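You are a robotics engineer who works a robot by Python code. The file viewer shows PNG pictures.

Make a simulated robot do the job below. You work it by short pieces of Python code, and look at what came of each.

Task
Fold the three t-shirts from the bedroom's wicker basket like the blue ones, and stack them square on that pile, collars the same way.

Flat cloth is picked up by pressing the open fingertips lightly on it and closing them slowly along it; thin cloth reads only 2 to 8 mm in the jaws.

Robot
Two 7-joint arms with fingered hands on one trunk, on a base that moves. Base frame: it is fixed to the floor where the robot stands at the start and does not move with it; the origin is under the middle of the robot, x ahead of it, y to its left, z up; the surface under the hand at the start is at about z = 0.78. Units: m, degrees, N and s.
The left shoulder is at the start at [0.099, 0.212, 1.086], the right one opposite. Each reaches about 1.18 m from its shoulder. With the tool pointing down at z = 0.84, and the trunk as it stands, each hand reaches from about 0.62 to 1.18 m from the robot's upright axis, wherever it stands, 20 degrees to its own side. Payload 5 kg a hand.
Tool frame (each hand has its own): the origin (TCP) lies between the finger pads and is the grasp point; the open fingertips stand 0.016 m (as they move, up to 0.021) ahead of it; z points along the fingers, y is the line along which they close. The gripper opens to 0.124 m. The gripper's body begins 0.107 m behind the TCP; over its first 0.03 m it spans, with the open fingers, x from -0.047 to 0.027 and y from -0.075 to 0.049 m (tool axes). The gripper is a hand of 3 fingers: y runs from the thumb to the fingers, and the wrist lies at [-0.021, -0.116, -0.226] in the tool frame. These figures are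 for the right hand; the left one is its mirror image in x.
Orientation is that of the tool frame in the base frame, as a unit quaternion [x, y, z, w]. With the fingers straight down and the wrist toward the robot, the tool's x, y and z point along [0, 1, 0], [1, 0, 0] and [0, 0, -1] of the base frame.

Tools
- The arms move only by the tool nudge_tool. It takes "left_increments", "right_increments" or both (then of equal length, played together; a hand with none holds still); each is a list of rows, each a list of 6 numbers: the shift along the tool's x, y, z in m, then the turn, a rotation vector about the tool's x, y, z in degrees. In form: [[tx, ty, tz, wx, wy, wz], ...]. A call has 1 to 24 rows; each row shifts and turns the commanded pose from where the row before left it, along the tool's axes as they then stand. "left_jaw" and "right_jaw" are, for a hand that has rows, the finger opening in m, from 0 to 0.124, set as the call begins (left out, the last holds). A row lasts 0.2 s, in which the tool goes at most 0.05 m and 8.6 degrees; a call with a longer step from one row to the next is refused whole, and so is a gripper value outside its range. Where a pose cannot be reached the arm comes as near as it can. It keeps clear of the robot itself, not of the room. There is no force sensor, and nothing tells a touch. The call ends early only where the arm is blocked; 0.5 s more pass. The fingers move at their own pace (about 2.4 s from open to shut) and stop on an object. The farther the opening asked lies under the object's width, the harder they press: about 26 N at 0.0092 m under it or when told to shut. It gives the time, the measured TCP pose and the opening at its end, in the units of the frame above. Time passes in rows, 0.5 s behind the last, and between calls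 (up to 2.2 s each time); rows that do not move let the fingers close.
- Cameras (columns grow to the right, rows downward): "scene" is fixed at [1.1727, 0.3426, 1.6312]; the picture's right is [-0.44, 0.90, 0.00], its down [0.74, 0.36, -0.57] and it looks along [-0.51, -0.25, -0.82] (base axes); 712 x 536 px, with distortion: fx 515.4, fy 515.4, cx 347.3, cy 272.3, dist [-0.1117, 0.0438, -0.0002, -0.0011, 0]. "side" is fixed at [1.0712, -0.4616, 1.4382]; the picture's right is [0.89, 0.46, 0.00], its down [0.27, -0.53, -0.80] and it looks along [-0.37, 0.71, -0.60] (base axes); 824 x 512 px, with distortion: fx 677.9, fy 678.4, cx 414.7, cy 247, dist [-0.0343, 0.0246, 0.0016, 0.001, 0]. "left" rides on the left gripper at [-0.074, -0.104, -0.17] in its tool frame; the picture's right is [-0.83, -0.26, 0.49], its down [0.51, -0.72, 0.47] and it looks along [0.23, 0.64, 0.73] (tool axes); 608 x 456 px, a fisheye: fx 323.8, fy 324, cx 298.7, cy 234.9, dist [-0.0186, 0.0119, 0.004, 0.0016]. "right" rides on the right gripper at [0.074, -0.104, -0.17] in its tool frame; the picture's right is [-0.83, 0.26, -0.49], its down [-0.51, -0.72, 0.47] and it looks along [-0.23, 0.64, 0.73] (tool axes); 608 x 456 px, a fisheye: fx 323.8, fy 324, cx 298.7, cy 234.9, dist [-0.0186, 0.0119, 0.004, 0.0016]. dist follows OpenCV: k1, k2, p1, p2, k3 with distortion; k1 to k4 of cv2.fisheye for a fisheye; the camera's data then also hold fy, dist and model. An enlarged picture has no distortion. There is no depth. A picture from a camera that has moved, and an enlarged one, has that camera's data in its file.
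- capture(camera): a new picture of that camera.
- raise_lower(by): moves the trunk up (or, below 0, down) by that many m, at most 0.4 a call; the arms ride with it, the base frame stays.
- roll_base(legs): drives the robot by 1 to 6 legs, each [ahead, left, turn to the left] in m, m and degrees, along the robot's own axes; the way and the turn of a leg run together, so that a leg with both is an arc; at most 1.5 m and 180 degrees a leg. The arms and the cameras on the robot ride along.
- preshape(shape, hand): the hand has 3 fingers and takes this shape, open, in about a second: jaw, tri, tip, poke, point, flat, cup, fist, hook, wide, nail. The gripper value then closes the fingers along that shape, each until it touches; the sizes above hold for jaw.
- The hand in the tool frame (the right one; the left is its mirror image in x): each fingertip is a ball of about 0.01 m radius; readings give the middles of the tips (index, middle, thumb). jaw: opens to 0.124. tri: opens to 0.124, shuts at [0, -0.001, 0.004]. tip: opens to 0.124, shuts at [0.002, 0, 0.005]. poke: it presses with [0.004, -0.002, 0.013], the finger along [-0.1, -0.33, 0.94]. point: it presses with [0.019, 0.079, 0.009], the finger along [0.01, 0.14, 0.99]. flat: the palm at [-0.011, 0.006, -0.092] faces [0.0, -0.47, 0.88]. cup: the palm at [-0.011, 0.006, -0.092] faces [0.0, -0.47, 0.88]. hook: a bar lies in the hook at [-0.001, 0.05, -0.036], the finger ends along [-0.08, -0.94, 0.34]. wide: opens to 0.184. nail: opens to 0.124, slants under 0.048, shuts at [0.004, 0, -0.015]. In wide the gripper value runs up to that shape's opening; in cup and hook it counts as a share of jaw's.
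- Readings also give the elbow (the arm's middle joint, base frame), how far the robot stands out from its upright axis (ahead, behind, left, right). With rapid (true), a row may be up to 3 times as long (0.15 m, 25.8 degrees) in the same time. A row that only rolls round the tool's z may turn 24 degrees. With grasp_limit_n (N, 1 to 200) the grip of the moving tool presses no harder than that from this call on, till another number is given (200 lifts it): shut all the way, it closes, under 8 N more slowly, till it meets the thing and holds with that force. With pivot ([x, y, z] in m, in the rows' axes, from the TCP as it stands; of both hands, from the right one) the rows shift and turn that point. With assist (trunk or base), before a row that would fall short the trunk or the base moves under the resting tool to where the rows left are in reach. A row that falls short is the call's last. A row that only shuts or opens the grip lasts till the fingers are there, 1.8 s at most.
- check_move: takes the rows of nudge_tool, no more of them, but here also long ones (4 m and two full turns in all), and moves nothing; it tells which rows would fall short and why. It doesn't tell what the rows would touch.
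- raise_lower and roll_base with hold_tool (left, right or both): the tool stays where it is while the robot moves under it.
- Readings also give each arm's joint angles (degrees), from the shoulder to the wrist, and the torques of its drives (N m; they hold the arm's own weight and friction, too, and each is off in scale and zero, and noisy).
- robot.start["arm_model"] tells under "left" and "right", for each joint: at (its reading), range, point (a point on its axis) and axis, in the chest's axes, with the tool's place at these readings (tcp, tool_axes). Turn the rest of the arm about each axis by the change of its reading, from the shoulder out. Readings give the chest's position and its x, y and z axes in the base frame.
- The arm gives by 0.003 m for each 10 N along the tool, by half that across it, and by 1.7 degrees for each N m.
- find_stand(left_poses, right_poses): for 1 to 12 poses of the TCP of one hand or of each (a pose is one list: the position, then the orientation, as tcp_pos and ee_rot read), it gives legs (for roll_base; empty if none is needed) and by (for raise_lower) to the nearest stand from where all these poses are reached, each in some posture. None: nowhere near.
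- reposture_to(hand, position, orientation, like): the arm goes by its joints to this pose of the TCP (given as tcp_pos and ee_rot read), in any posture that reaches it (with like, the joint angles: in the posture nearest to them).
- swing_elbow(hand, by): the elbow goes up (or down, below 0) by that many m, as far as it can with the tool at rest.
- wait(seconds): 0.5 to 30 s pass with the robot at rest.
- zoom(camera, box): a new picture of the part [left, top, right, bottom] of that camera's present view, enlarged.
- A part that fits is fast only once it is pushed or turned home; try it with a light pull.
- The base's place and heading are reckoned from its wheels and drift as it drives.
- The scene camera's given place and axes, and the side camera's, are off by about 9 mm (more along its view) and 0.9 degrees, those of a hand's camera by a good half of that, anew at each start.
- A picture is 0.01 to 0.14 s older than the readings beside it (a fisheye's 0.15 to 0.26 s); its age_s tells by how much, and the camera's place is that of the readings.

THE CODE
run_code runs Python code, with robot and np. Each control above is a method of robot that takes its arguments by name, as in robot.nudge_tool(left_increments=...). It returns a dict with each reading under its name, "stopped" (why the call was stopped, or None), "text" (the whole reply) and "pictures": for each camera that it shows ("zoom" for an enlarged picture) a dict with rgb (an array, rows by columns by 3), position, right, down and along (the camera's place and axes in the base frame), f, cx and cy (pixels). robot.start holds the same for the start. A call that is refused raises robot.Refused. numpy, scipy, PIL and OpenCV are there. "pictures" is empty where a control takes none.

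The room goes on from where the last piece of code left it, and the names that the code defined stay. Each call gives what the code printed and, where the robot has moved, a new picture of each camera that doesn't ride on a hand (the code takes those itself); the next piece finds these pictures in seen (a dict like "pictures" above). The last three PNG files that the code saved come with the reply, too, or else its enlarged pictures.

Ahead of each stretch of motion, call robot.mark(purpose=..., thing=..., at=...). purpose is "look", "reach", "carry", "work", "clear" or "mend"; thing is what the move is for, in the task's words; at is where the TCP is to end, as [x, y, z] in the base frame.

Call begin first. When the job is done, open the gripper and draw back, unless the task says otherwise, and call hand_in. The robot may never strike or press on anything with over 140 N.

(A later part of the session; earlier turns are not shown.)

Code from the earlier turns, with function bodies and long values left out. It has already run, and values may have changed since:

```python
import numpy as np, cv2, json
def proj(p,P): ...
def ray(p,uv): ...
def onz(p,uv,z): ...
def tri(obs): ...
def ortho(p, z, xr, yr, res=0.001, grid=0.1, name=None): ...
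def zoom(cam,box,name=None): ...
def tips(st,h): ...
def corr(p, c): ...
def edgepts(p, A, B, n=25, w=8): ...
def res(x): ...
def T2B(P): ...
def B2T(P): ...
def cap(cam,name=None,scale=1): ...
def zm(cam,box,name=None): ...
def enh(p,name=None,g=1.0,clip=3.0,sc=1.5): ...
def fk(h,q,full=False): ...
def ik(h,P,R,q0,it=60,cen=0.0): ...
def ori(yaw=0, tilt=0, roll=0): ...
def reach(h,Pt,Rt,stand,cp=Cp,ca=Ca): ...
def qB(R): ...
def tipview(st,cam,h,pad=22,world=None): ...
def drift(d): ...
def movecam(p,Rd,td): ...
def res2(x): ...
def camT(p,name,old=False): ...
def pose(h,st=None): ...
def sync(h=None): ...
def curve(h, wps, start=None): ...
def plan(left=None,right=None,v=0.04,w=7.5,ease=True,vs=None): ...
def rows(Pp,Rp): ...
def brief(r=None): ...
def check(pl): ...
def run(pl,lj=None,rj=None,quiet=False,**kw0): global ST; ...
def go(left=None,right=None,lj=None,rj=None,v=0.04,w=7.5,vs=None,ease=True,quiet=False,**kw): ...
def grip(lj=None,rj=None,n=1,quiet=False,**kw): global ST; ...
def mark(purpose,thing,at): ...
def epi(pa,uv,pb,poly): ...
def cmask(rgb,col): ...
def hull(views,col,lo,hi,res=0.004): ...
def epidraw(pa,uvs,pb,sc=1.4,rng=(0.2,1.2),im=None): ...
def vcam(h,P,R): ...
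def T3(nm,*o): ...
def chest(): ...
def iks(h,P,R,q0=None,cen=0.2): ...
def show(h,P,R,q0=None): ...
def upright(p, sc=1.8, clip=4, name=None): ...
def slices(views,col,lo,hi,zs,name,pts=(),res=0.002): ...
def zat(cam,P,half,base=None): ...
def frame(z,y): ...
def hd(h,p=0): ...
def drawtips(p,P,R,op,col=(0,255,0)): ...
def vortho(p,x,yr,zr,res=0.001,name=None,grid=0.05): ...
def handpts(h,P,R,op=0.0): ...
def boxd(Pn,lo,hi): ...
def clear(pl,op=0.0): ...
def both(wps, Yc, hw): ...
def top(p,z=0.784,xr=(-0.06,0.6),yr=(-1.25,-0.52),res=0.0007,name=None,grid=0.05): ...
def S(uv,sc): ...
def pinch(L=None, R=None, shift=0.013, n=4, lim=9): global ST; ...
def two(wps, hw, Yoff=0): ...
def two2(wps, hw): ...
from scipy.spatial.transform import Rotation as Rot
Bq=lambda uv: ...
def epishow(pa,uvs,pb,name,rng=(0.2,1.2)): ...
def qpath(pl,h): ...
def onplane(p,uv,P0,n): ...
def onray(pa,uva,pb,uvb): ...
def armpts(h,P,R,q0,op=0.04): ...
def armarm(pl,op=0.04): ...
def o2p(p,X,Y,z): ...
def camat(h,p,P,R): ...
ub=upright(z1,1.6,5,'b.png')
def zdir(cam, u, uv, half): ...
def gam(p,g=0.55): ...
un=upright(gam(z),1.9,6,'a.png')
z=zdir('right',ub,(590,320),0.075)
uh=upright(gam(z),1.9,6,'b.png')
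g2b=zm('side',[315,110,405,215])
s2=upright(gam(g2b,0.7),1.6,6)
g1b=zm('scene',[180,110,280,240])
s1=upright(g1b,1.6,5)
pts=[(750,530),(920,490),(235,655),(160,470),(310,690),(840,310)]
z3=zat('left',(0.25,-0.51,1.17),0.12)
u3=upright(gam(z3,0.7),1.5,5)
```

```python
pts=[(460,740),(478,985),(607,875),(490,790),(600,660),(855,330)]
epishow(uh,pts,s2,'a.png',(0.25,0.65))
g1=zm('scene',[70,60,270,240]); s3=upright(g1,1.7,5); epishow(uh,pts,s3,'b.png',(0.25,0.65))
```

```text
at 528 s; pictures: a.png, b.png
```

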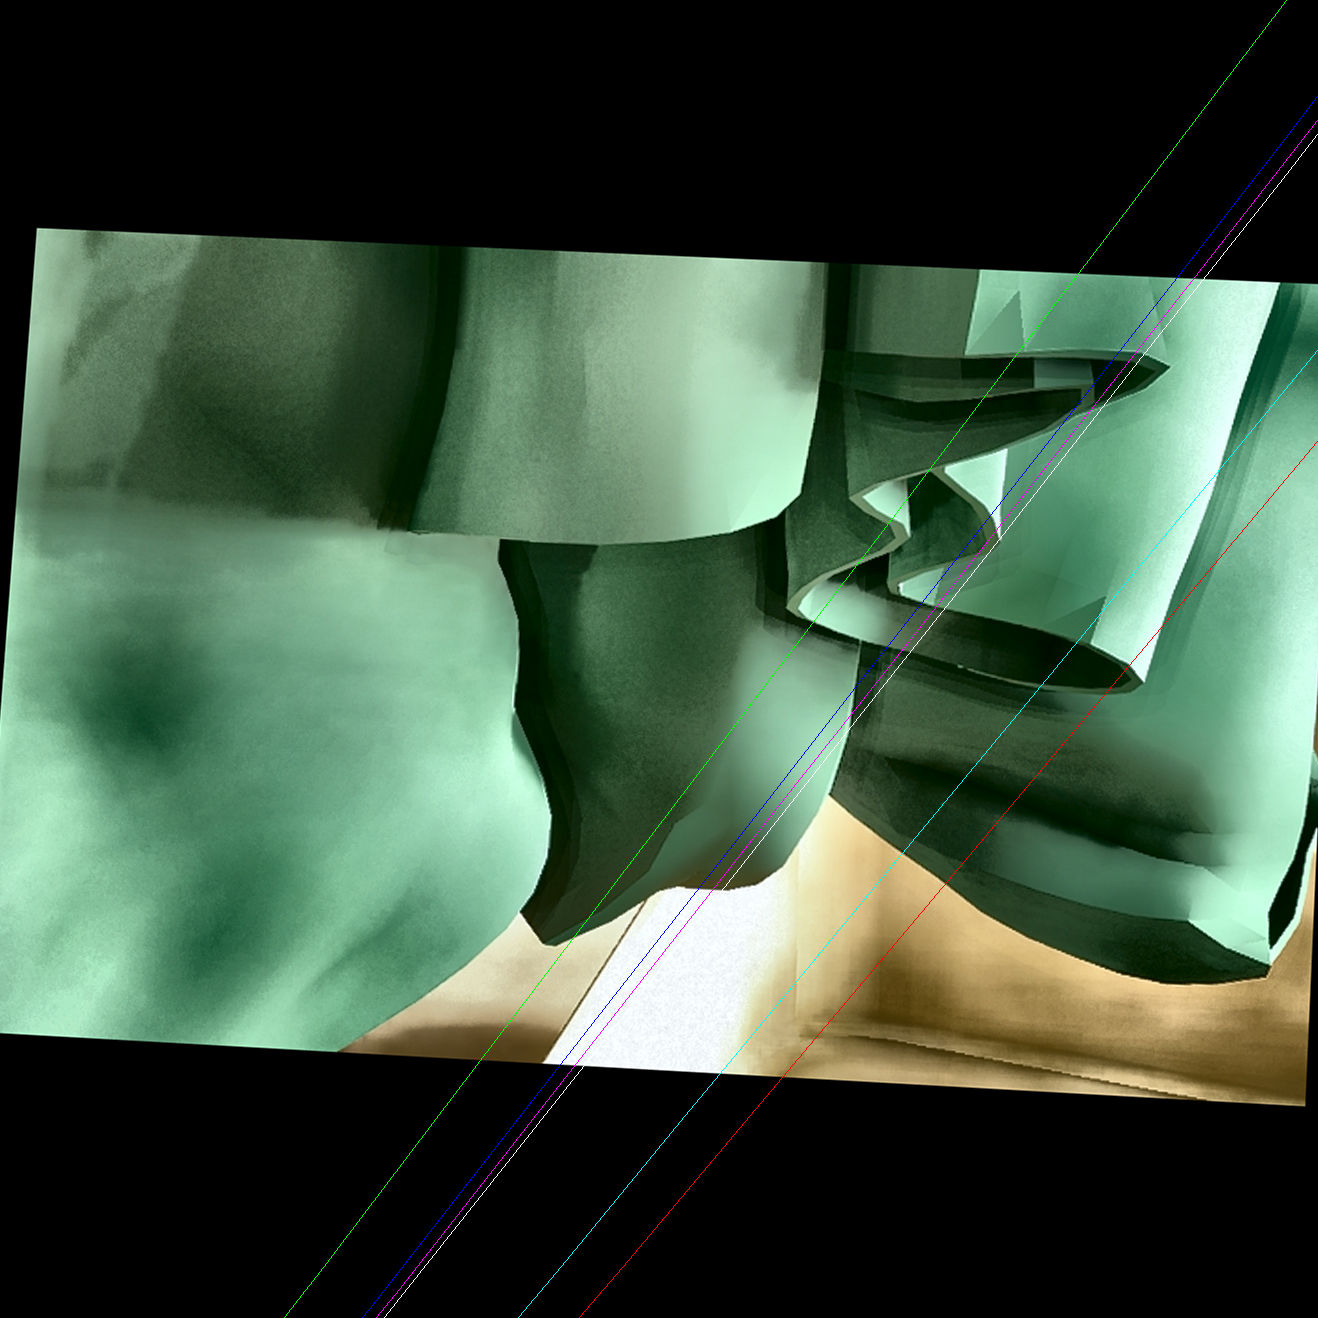

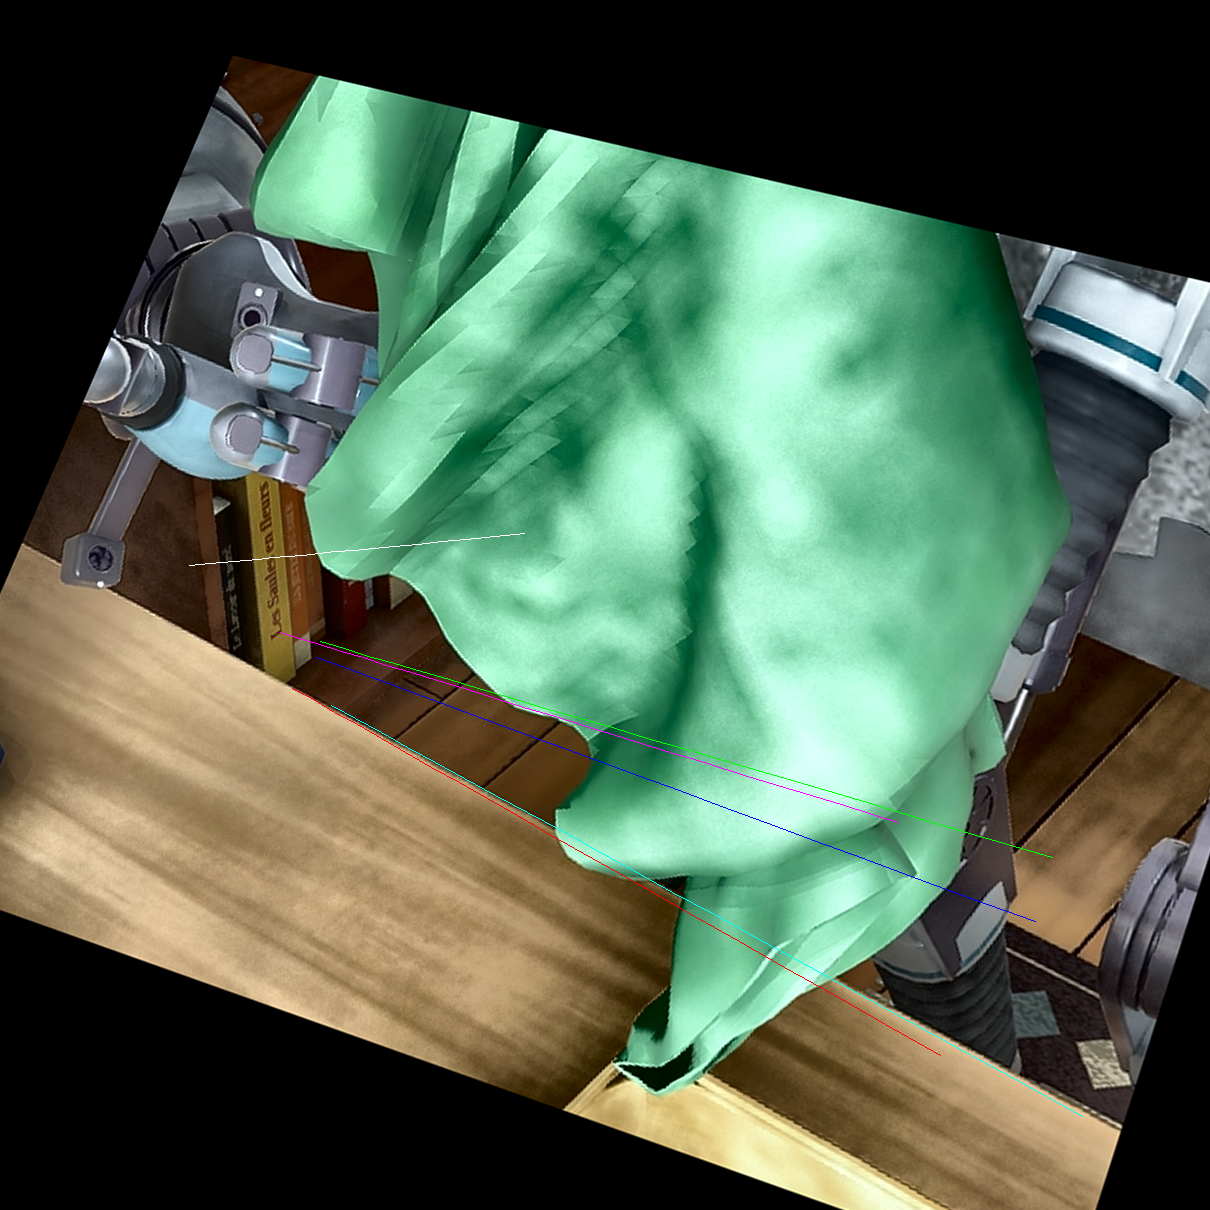

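```python
inner=[(850,497),(905,535),(830,575),(790,605),(870,645),(960,668),(1050,688),(1130,690),(1143,682)]
print('outer vertex',tri([(uh,(607,875)),(s2,(1143,682)),(s3,(562,845))]))
print('far vertex',tri([(uh,(478,985)),(s2,(1045,688))]),tri([(uh,(478,985)),(s3,(630,872))]))
print('inner neck',tri([(uh,(458,740)),(s2,(790,605))]))
print('outer neck',tri([(uh,(487,775)),(s2,(890,590))]),tri([(uh,(590,835)),(s2,(1100,648))]))
print('wave',tri([(uh,(600,660)),(s2,(997,543)),(s3,(515,705))]))
print('big fold',tri([(uh,(855,330)),(s2,(1165,367)),(s3,(322,555))]))
for uv in [(575,862),(630,878),(720,872),(820,845),(900,800),(990,690),(1068,520)]:
    d=ray(s3,uv)[0]; o=s3['position']; print(uv,[(o+d*((z-o[2])/d[2])).round(3).tolist() for z in (1.17,1.2,1.23)])
```

```text
outer vertex (array([ 0.32397579, -0.53451137,  1.16677937]), [0.0017, 0.0014, 0.0014])
far vertex (array([ 0.31052618, -0.52044009,  1.15436401]), [0.0002, 0.0002]) (array([ 0.3089034 , -0.52429397,  1.1522702 ]), [0.0003, 0.0003])
inner neck (array([ 0.2924363 , -0.55027991,  1.17606157]), [0.0014, 0.0014])
outer neck (array([ 0.30045833, -0.54306841,  1.17576532]), [0.0009, 0.0009]) (array([ 0.32018442, -0.53880549,  1.17159803]), [0.0009, 0.0009])
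wave (array([ 0.31348823, -0.55480746,  1.19072313]), [0.0003, 0.0005, 0.0003])
big fold (array([ 0.3369202, -0.5907104,  1.2318277]), [0.0008, 0.0014, 0.0008])
(575, 862) [[0.329, -0.525, 1.17], [0.353, -0.506, 1.2], [0.378, -0.487, 1.23]]
(630, 878) [[0.325, -0.512, 1.17], [0.35, -0.494, 1.2], [0.375, -0.476, 1.23]]
(720, 872) [[0.312, -0.497, 1.17], [0.337, -0.48, 1.2], [0.362, -0.462, 1.23]]
(820, 845) [[0.29, -0.484, 1.17], [0.317, -0.468, 1.2], [0.344, -0.451, 1.23]]
(900, 800) [[0.267, -0.478, 1.17], [0.295, -0.462, 1.2], [0.323, -0.446, 1.23]]
(990, 690) [[0.22, -0.482, 1.17], [0.252, -0.465, 1.2], [0.283, -0.449, 1.23]]
(1068, 520) [[0.149, -0.501, 1.17], [0.185, -0.484, 1.2], [0.222, -0.466, 1.23]]
at 528 s; pictures: none, as the robot has not moved
```

```python
Rp=frame(hd(60,38),hd(-30)); Lq=Rot.from_euler('z',-42,degrees=True)*ori(-15,35,-35)
def rolled(h_,p_,a):
    z=hd(h_,p_); y0=hd(h_+90); up=np.cross(z,y0); return frame(z,np.cos(np.radians(a))*y0+np.sin(np.radians(a))*up)
def Lz(a): return Rot.from_euler('z',a,degrees=True)*ori(-15,35,-35)
pl=plan(left=[((0.28,-0.54,1.42),Lz(-12)),((0.29,-0.57,1.445),Lz(-26)),((0.298,-0.595,1.458),Lz(-38)),((0.30,-0.60,1.46),Lq)],
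        right=[((0.225,-0.785,1.14),rolled(24,30,50)),((0.245,-0.78,1.15),rolled(38,28,100)),((0.27,-0.745,1.155),rolled(52,33,150)),((0.287,-0.70,1.165),Rp)],v=0.03,w=8)
print(len(pl['left'][0])); r=check(pl); clear(pl,0.03); qpath(pl,'right'); qpath(pl,'left')
```

```text
29
check: every row is in reach
left fingertips at the last pose, as now bent (base frame): [[0.854, -0.109, 1.463], [0.866, -0.093, 1.447], [0.843, -0.098, 1.45]]
right fingertips at the last pose, as now bent (base frame): [[0.887, -0.207, 1.176], [0.892, -0.192, 1.157], [0.836, -0.188, 1.168]]
left clear: basket 0.528@0 table 0.595 pile 0.673 arm 0.357 ikerr 0.000 end q [124  43 -48  76 119 -67   8]
right clear: basket 0.096@21 table 0.086 pile 0.030 arm 0.083 ikerr 0.000 end q [ 75  29 -60 110 119  47  31]
hand-hand 0.273@28
[[  64   46  -49  122   56   16 -114  -21 -128   92    0]
 [  72   49  -59  118   54   31  -93  -18 -130   96    0]
 [  76   48  -64  113   54   45  -70  -16 -130   97    0]
 [  77   45  -66  109   57   55  -51  -15 -128   97    0]
 [  77   42  -66  106   63   62  -34  -13 -125   95    0]
 [  76   38  -65  105   72   65  -19  -13 -123   94    0]
 [  75   36  -64  106   82   65   -4  -12 -121   92    0]
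 [  74   33  -63  107   93   62    9  -12 -119   91    0]
 [  74   31  -61  109  105   56   20  -11 -118   91    0]
 [  75   29  -60  110  117   48   29  -10 -117   91    0]]
[[125  64 -58 109  75 -53  63 -18 -12 124   0]
 [124  63 -58 107  80 -52  57 -18 -12 124   0]
 [124  61 -57 103  87 -51  49 -16 -13 124   0]
 [124  59 -56  99  94 -52  41 -15 -14 124   0]
 [124  56 -54  95 101 -54  33 -13 -16 124   0]
 [124  53 -52  90 107 -56  26 -11 -17 124   0]
 [123  50 -51  86 111 -59  20  -9 -19 124   0]
 [123  46 -50  82 115 -62  15  -7 -21 124   0]
 [123  44 -49  78 118 -65  11  -6 -22 125   0]
 [124  43 -48  76 119 -67   8  -5 -23 125   0]]
at 528 s; pictures: scene, side
```

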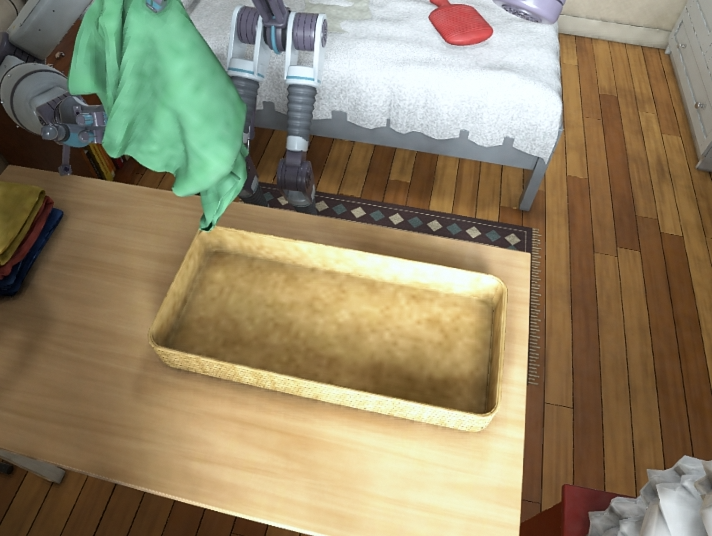

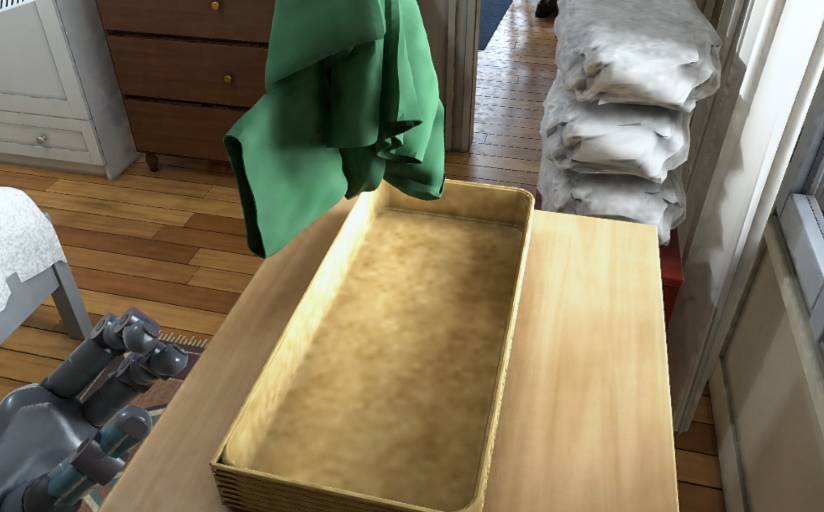

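```python
pl=plan(left=[((0.28,-0.54,1.425),Lz(-12)),((0.29,-0.57,1.45),Lz(-26)),((0.298,-0.595,1.463),Lz(-38)),((0.30,-0.60,1.465),Lq)],
        right=[((0.215,-0.78,1.165),rolled(22,27,50)),((0.235,-0.775,1.175),rolled(36,24,100)),((0.265,-0.745,1.172),rolled(52,31,150)),((0.287,-0.70,1.17),Rp)],v=0.03,w=8)
Pp,Rr=pl['right']; print([round(float((boxd(handpts('right',Pp[i],Rr[i],0.03)[0],(0.115,-1.2,0),(0.365,-0.99,0.895))-handpts('right',Pp[i],Rr[i],0.03)[1]).min()),3) for i in range(len(Pp))])
r=check(pl); clear(pl,0.03)
if 'every row' in r['text']:
    mark('reach','green t-shirt hem corner',(0.287,-0.70,1.17)); run(pl,rj=0.03)
    z1=zat('right',(0.32,-0.63,1.23),0.08); u1=upright(gam(z1,0.65),1.6,5,'a.png')
    z2=zat('side',(0.32,-0.63,1.22),0.09); u2=upright(gam(z2,0.7),1.3,5,'b.png')
    z3=zat('scene',(0.32,-0.62,1.22),0.10); u3=upright(z3,1.3,5,'c.png')
```

```text
[0.076, 0.075, 0.073, 0.068, 0.063, 0.059, 0.054, 0.051, 0.05, 0.051, 0.056, 0.064, 0.068, 0.073, 0.079, 0.086, 0.092, 0.099, 0.106, 0.114, 0.122, 0.13, 0.138, 0.146, 0.152, 0.16, 0.168, 0.174, 0.177]
check: every row is in reach
left fingertips at the last pose, as now bent (base frame): [[0.854, -0.109, 1.468], [0.866, -0.094, 1.453], [0.843, -0.098, 1.455]]
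right fingertips at the last pose, as now bent (base frame): [[0.887, -0.207, 1.181], [0.891, -0.192, 1.162], [0.835, -0.188, 1.173]]
left clear: basket 0.528@0 table 0.595 pile 0.673 arm 0.359 ikerr 0.000 end q [124  42 -48  75 119 -68   8]
right clear: basket 0.117@21 table 0.118 pile 0.058 arm 0.079 ikerr 0.000 end q [ 72  27 -55 111 119  44  27]
hand-hand 0.273@28
t=534.9 stop=None
 left p=[ 0.2982 -0.5998  1.4644] err=[-1.8  0.2 -0.6] 0.2deg open=0.0000 q=[124  42 -48  76 119 -68   8] el=[-0.05 -0.23  1.25]
 right p=[ 0.2844 -0.7004  1.1708] err=[-2.6 -0.4  0.8] 0.5deg open=0.0282 q=[ 71  27 -54 111 120  43  26] el=[-0.11 -1.15  0.89]
at 535 s; pictures: scene, side, a.png, b.png, c.png
```

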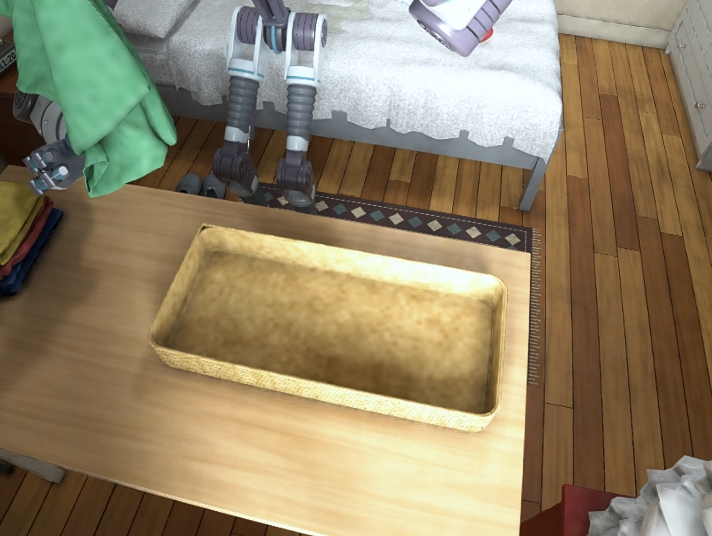

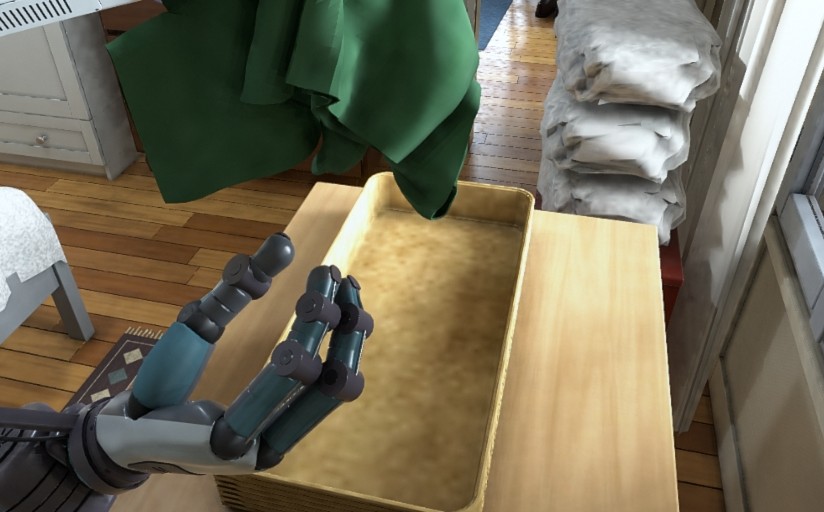

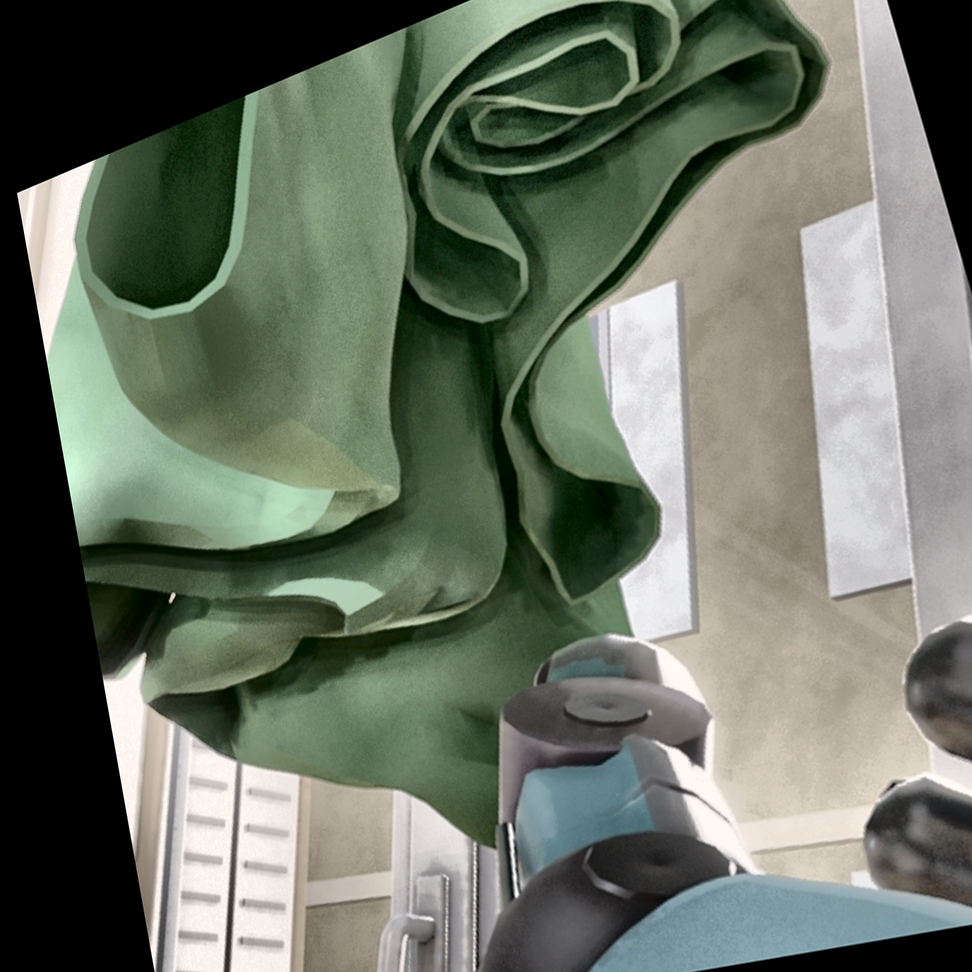

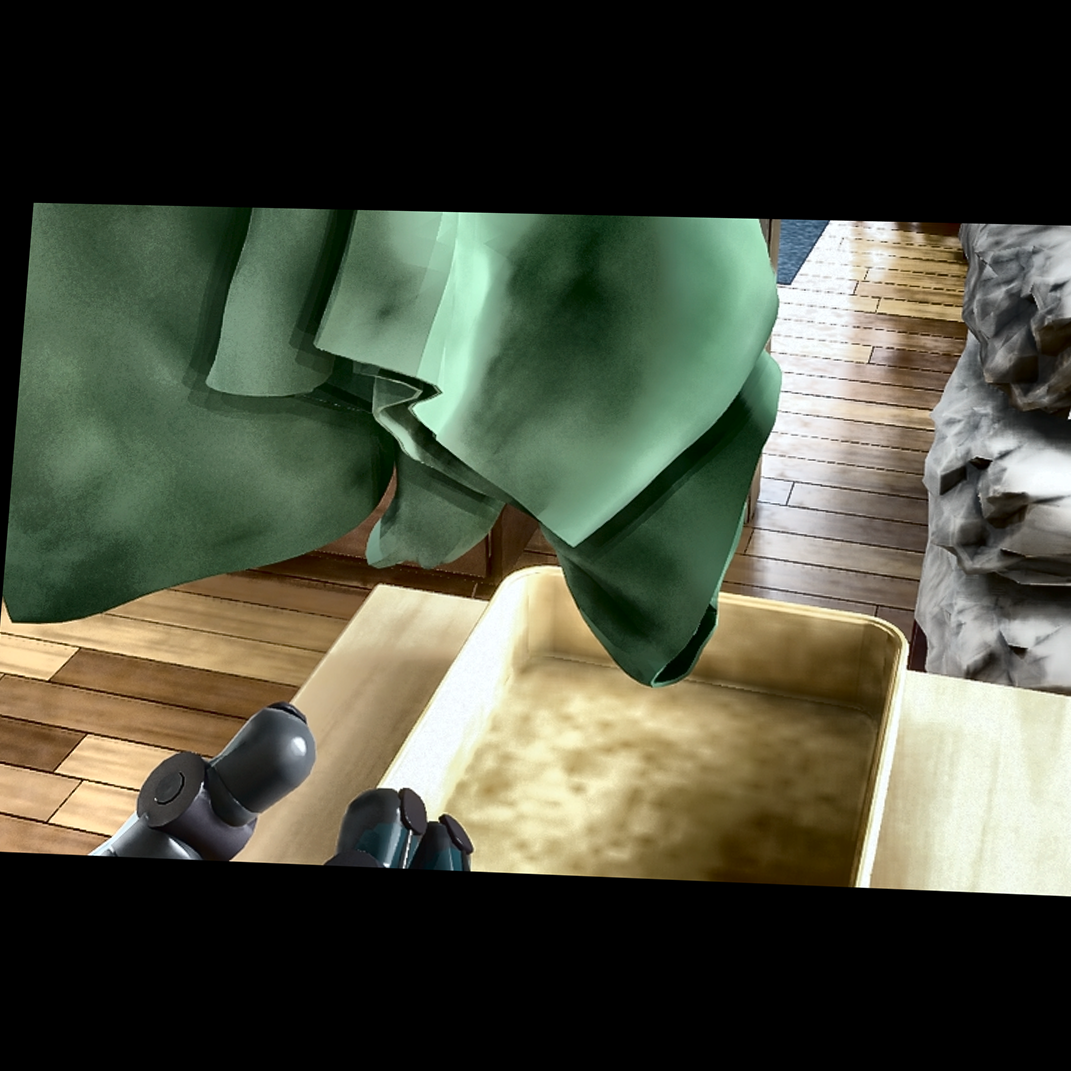

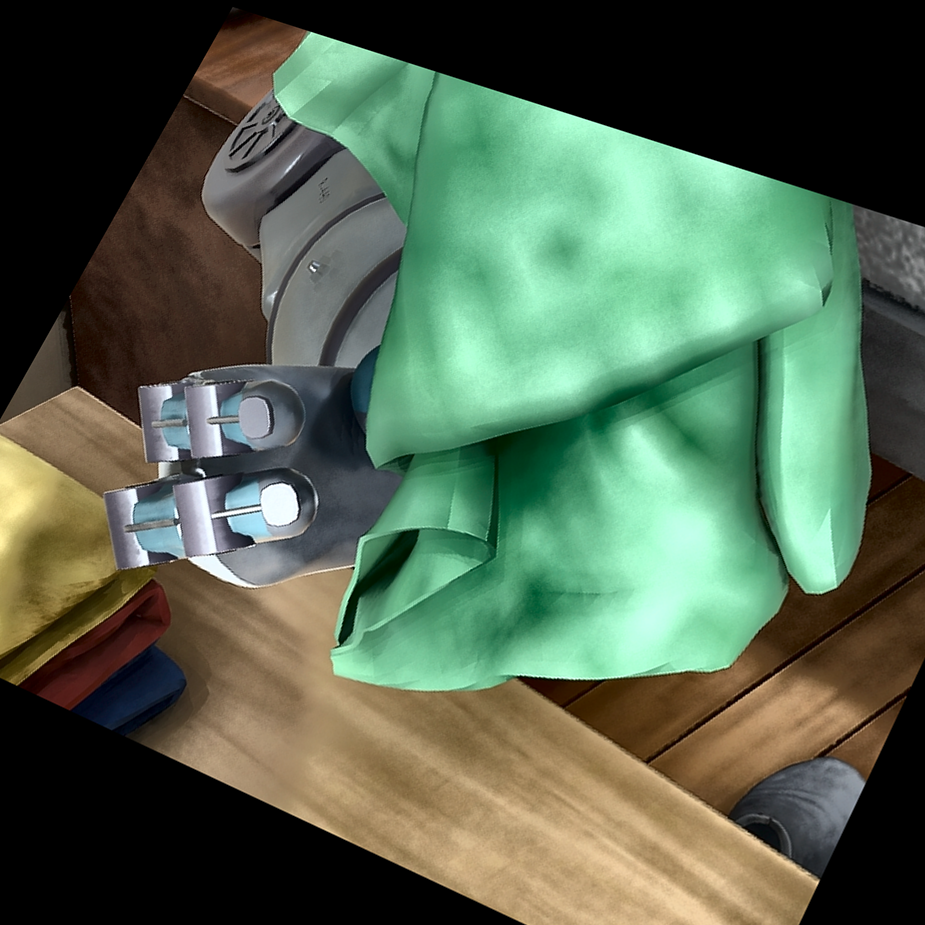

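```python
P0,R0=pose('right')
def T(name,obs):
    X,e=tri(obs); print(name,X.round(3),e,'tool',R0.inv().apply(X-P0).round(3)); return X
T('outer v',[(u1,(660,525)),(u2,(573,545)),(u3,(378,466))])
T('outer v2',[(u1,(660,525)),(u2,(573,545))])
T('far v',[(u1,(572,600)),(u3,(400,470))])
T('inner neck',[(u1,(505,420)),(u2,(398,447))])
T('outer neck',[(u1,(535,400)),(u2,(412,408))])
T('N2',[(u1,(345,632)),(u2,(375,566))])
T('fold3',[(u1,(497,590)),(u2,(470,550))])
T('seam end',[(u2,(778,300)),(u3,(820,305))])
for uv in [(640,498),(700,445),(740,395)]: r_=epi(u2,uv,u3,[(378,466),(470,445),(600,402),(720,350),(820,305)]); print('seam',r_[0].round(3),R0.inv().apply(r_[0]-P0).round(3))
epishow(u1,[(660,525),(572,600),(505,420),(555,565),(640,487),(497,590)],u2,'a.png',(0.15,0.45))
```

```text
outer v [ 0.333 -0.639  1.225] [0.0043, 0.0012, 0.0046] tool [-0.004  0.012  0.095]
outer v2 [ 0.333 -0.642  1.228] [0.0008, 0.0008] tool [-0.     0.013  0.094]
far v [ 0.326 -0.632  1.216] [0.0047, 0.0047] tool [-0.013  0.002  0.091]
inner neck [ 0.288 -0.639  1.242] [0.006, 0.006] tool [ 0.023 -0.027  0.087]
outer neck [ 0.294 -0.639  1.251] [0.0092, 0.0092] tool [ 0.028 -0.022  0.095]
N2 [ 0.27  -0.624  1.199] [0.0008, 0.0008] tool [-0.014 -0.05   0.064]
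fold3 [ 0.301 -0.629  1.212] [0.0008, 0.0008] tool [-0.01  -0.021  0.08 ]
seam end [ 0.341 -0.532  1.285] [0.0375, 0.0375] tool [-0.016 -0.035  0.208]
seam [ 0.346 -0.624  1.234] [-0.009  0.016  0.115]
seam [ 0.358 -0.612  1.246] [-0.01   0.02   0.136]
seam [ 0.367 -0.601  1.257] [-0.01   0.023  0.153]
at 535 s; pictures: a.png
```

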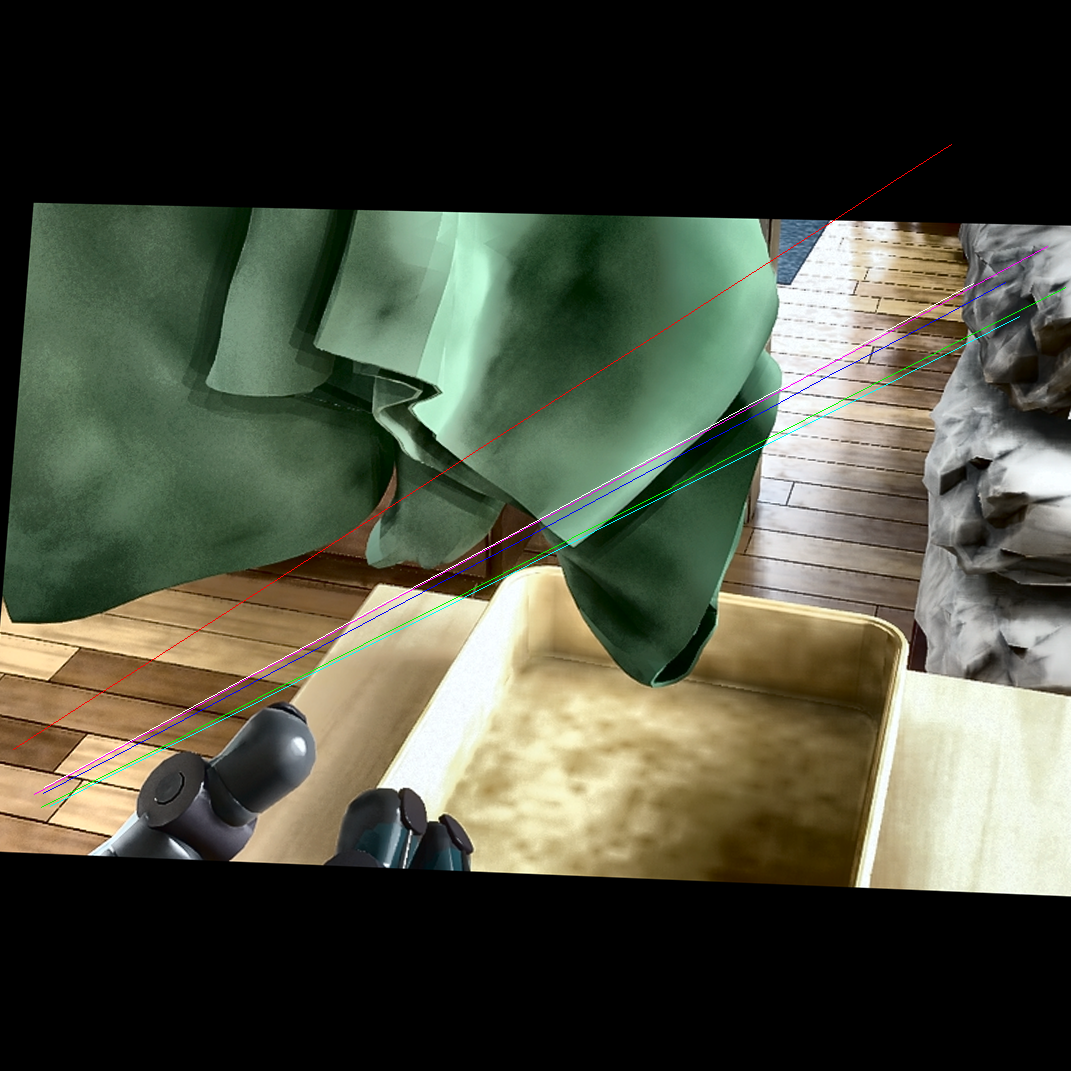

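```python
print('S2 tip',tri([(u2,(655,687)),(u3,(335,665))]))
Rq=frame(hd(42,60),hd(-48))
pl=plan(right=[((0.321,-0.648,1.18),Rq)],v=0.02,w=5); r=check(pl); clear(pl,0.03); qpath(pl,'right')
if 'every row' in r['text']:
    mark('reach','green t-shirt hem corner',(0.333,-0.636,1.232)); run(pl)
    z1=zat('right',(0.325,-0.63,1.22),0.055); u1=upright(gam(z1,0.65),1.5,5,'a.png')
    z2=zat('side',(0.32,-0.63,1.21),0.07); u2=upright(gam(z2,0.7),1.2,5,'b.png')
    z3=zat('scene',(0.33,-0.62,1.21),0.07); u3=upright(z3,1.2,5,'c.png')
```

```text
S2 tip (array([ 0.35495   , -0.6295015 ,  1.17681646]), [0.0014, 0.0014])
check: every row is in reach
right fingertips at the last pose, as now bent (base frame): [[0.901, -0.157, 1.189], [0.912, -0.14, 1.177], [0.863, -0.124, 1.184]]
right clear: basket 0.057@8 table 0.134 pile 0.183 arm 0.033 ikerr 0.000 end q [ 73   5 -54  87  87  64  45]
[[  71   26  -54  111  119   43   27  -11 -115   88    0]
 [  70   18  -53  104  106   49   33  -11 -108   86    0]
 [  72    8  -54   92   92   60   42   -9 -100   86    0]]
t=537.0 stop=None
 left p=[ 0.2983 -0.6001  1.4643] err=[-1.7 -0.1 -0.7] 0.2deg open=0.0000 q=[124  42 -48  76 119 -68   8] el=[-0.05 -0.23  1.25]
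 right p=[ 0.3183 -0.6501  1.1816] err=[-2.7 -2.1  1.6] 0.4deg open=0.0283 q=[ 73   5 -54  88  88  64  44] el=[-0.08 -0.97  0.86]
at 537 s; pictures: scene, side, a.png, b.png, c.png
```

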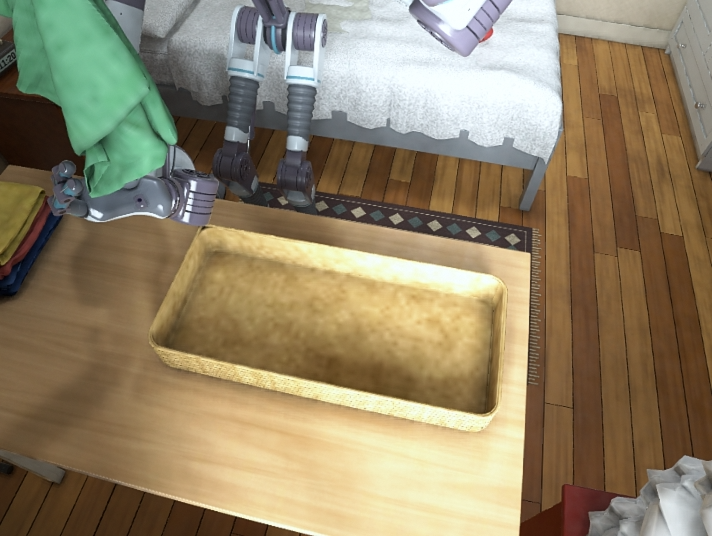

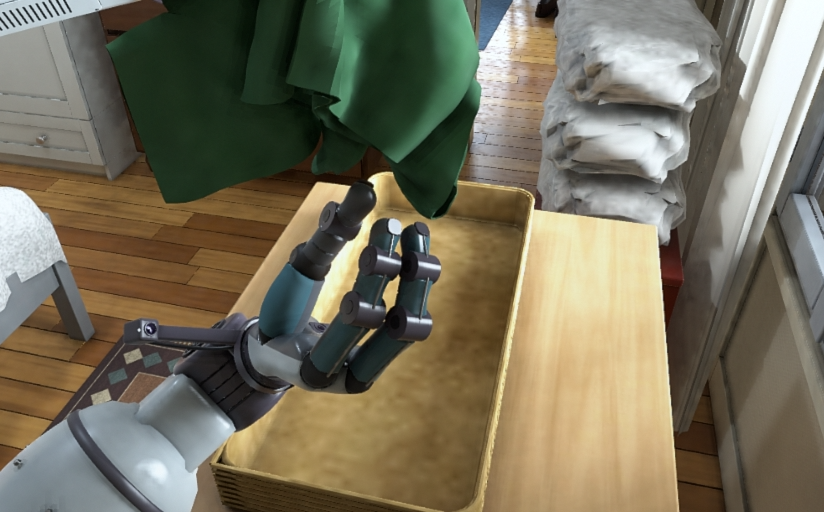

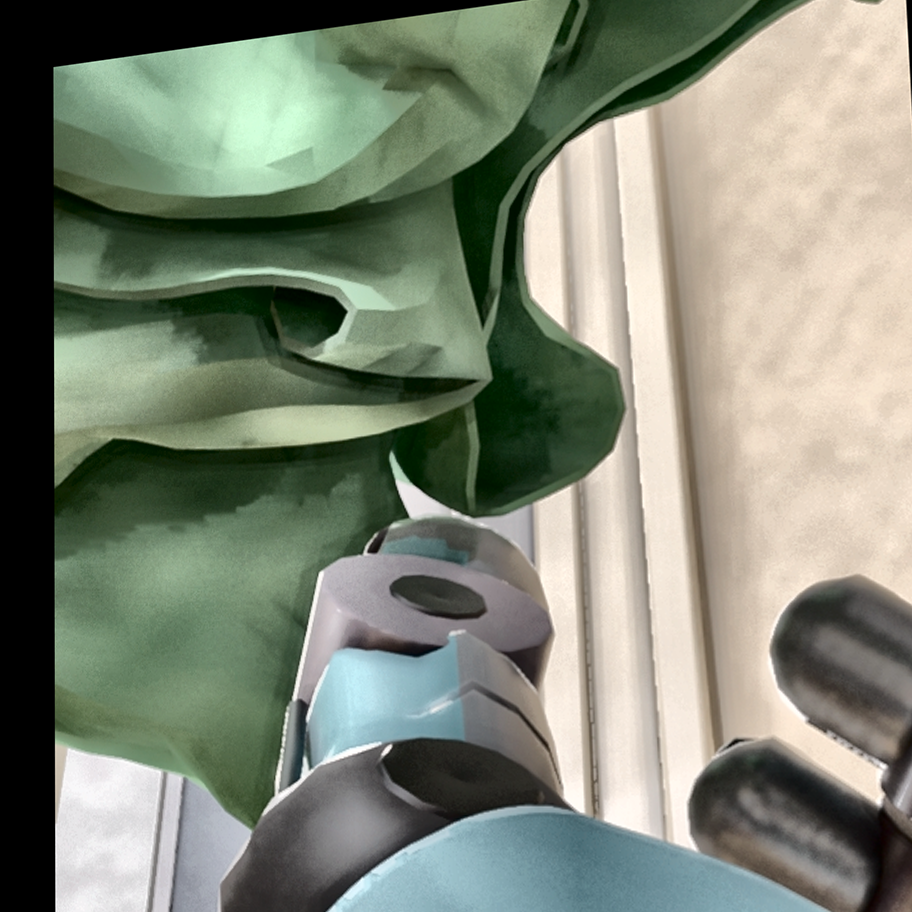

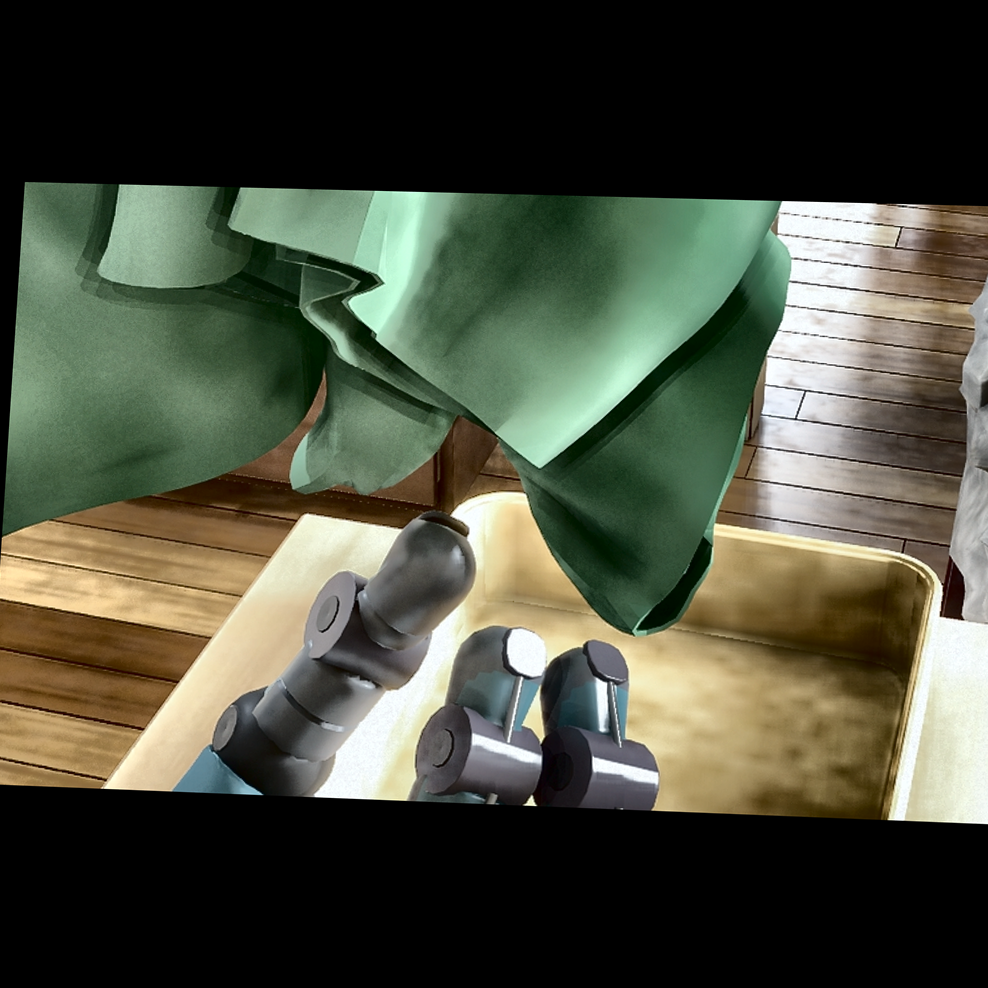

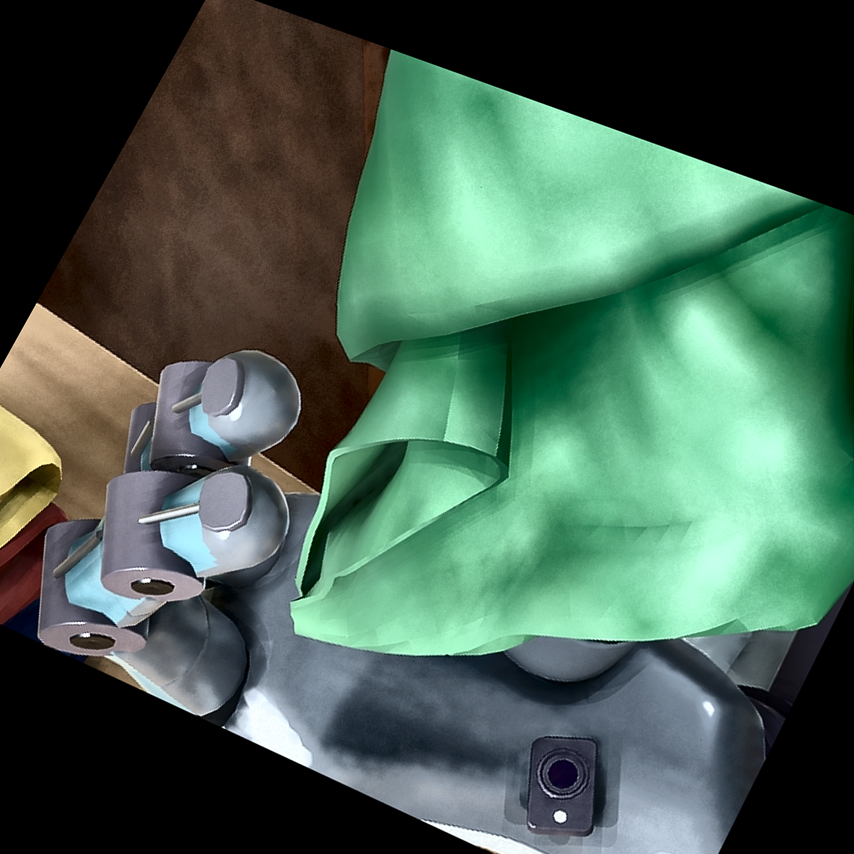

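```python
P0,R0=pose('right')
T('outer v',[(u1,(622,400)),(u2,(540,466))])
T('outer v',[(u1,(622,400)),(u3,(338,335))])
T('far v',[(u1,(472,512)),(u3,(360,362))]); T('far v',[(u1,(472,512)),(u2,(520,452))])
T('fold3',[(u1,(488,378)),(u2,(410,472))])
T('N2',[(u1,(310,357)),(u2,(297,490))])
T('inner neck',[(u1,(500,215)),(u2,(325,338))])
for uv in [(468,420),(484,335),(495,280)]: r_=epi(u1,uv,u2,[(325,338),(345,365),(400,392),(455,415),(500,440),(520,452)]); print('inner',r_[0].round(3))
th=P0+R0.apply([0,-0.024,0.004]); print('thumb',th.round(3),proj(u1,np.array([th])),proj(u2,np.array([th])))
for q in [(0.317,-0.617,1.236),(0.315,-0.622,1.236),(0.313,-0.62,1.215)]: print(q,proj(u1,np.array([q])),proj(u2,np.array([q])))
epishow(u1,[(622,400),(472,512),(488,378),(468,420),(392,455),(400,425)],u2,'a.png',(0.15,0.4))
```

```text
outer v [ 0.333 -0.646  1.232] [0.0032, 0.0032] tool [0.014 0.007 0.051]
outer v [ 0.327 -0.646  1.224] [0.0057, 0.0057] tool [0.013 0.002 0.042]
far v [ 0.348 -0.62   1.234] [0.0014, 0.0014] tool [-0.01  -0.003  0.067]
far v [ 0.325 -0.625  1.218] [0.002, 0.002] tool [-0.001 -0.014  0.042]
fold3 [ 0.301 -0.634  1.216] [0.0004, 0.0004] tool [ 0.02  -0.024  0.028]
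N2 [ 0.269 -0.623  1.198] [0.0015, 0.0015] tool [ 0.024 -0.053  0.005]
inner neck [ 0.288 -0.637  1.243] [0.0079, 0.0079] tool [ 0.043 -0.029  0.046]
inner [ 0.317 -0.627  1.225]
inner [ 0.309 -0.632  1.231]
inner [ 0.303 -0.635  1.235]
thumb [ 0.304 -0.631  1.185] [[469.78439309 615.2600477 ]] [[429.55653653 579.54463001]]
(0.317, -0.617, 1.236) [[395.28058113 366.53907721]] [[500.6621879  368.19995289]]
(0.315, -0.622, 1.236) [[426.45547469 350.69080189]] [[485.72666657 376.81870138]]
(0.313, -0.62, 1.215) [[405.31738015 467.61955656]] [[480.18098589 452.57374911]]
at 537 s; pictures: a.png
```

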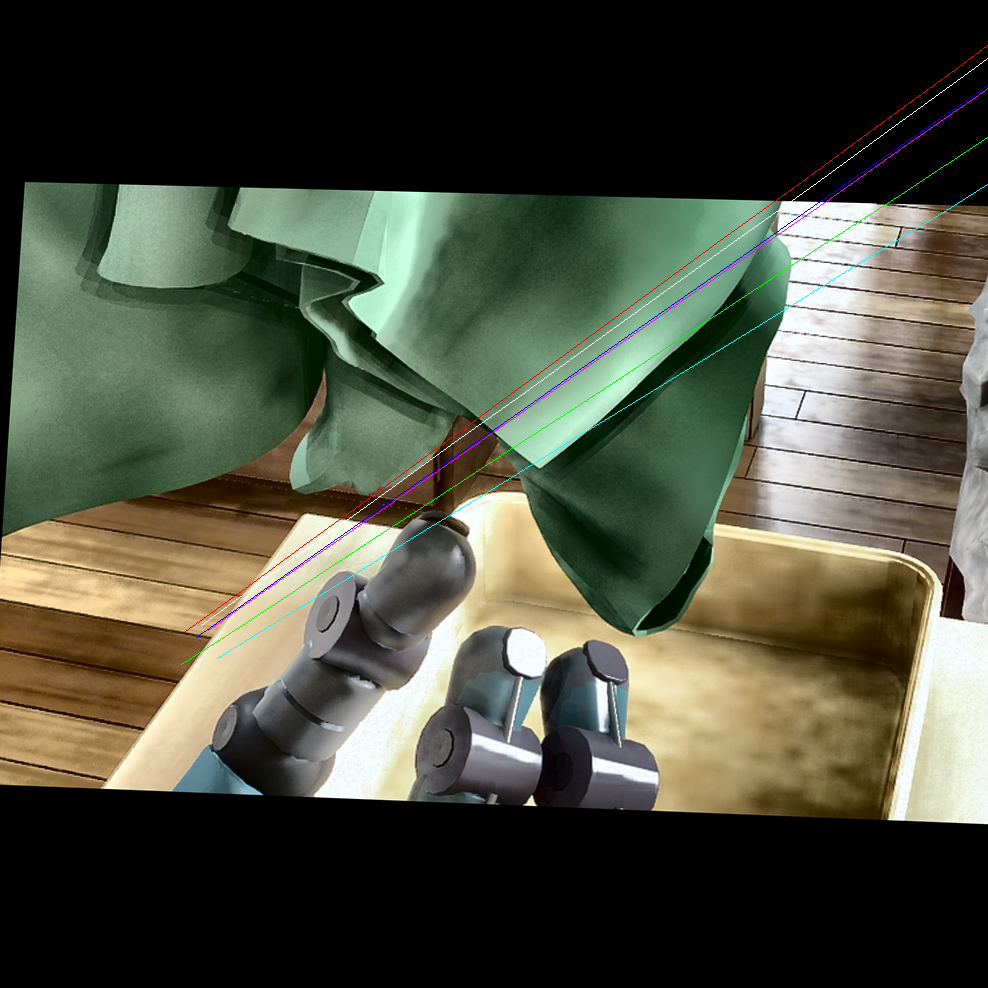

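```python
go(right=[((0.3305,-0.637,1.197),Rq),((0.3315,-0.635,1.231),Rq)],v=0.012)
z1=zat('right',(0.325,-0.63,1.225),0.05); u1=upright(gam(z1,0.65),1.4,5,'a.png')
z2=zat('side',(0.32,-0.63,1.22),0.07); u2=upright(gam(z2,0.7),1.2,5,'b.png')
z3=zat('scene',(0.33,-0.62,1.22),0.07); u3=upright(z3,1.2,5,'c.png')
```

```text
t=539.1 stop=None
 left p=[ 0.2983 -0.6     1.4643] err=[-1.7  0.  -0.7] 0.2deg open=0.0000 q=[124  43 -48  76 119 -68   8] el=[-0.05 -0.23  1.25]
 right p=[ 0.3283 -0.6359  1.2324] err=[-3.2 -0.9  1.4] 0.5deg open=0.0283 q=[ 76   3 -52  87  90  62  41] el=[-0.06 -0.95  0.88]
at 540 s; pictures: scene, side, a.png, b.png, c.png
```

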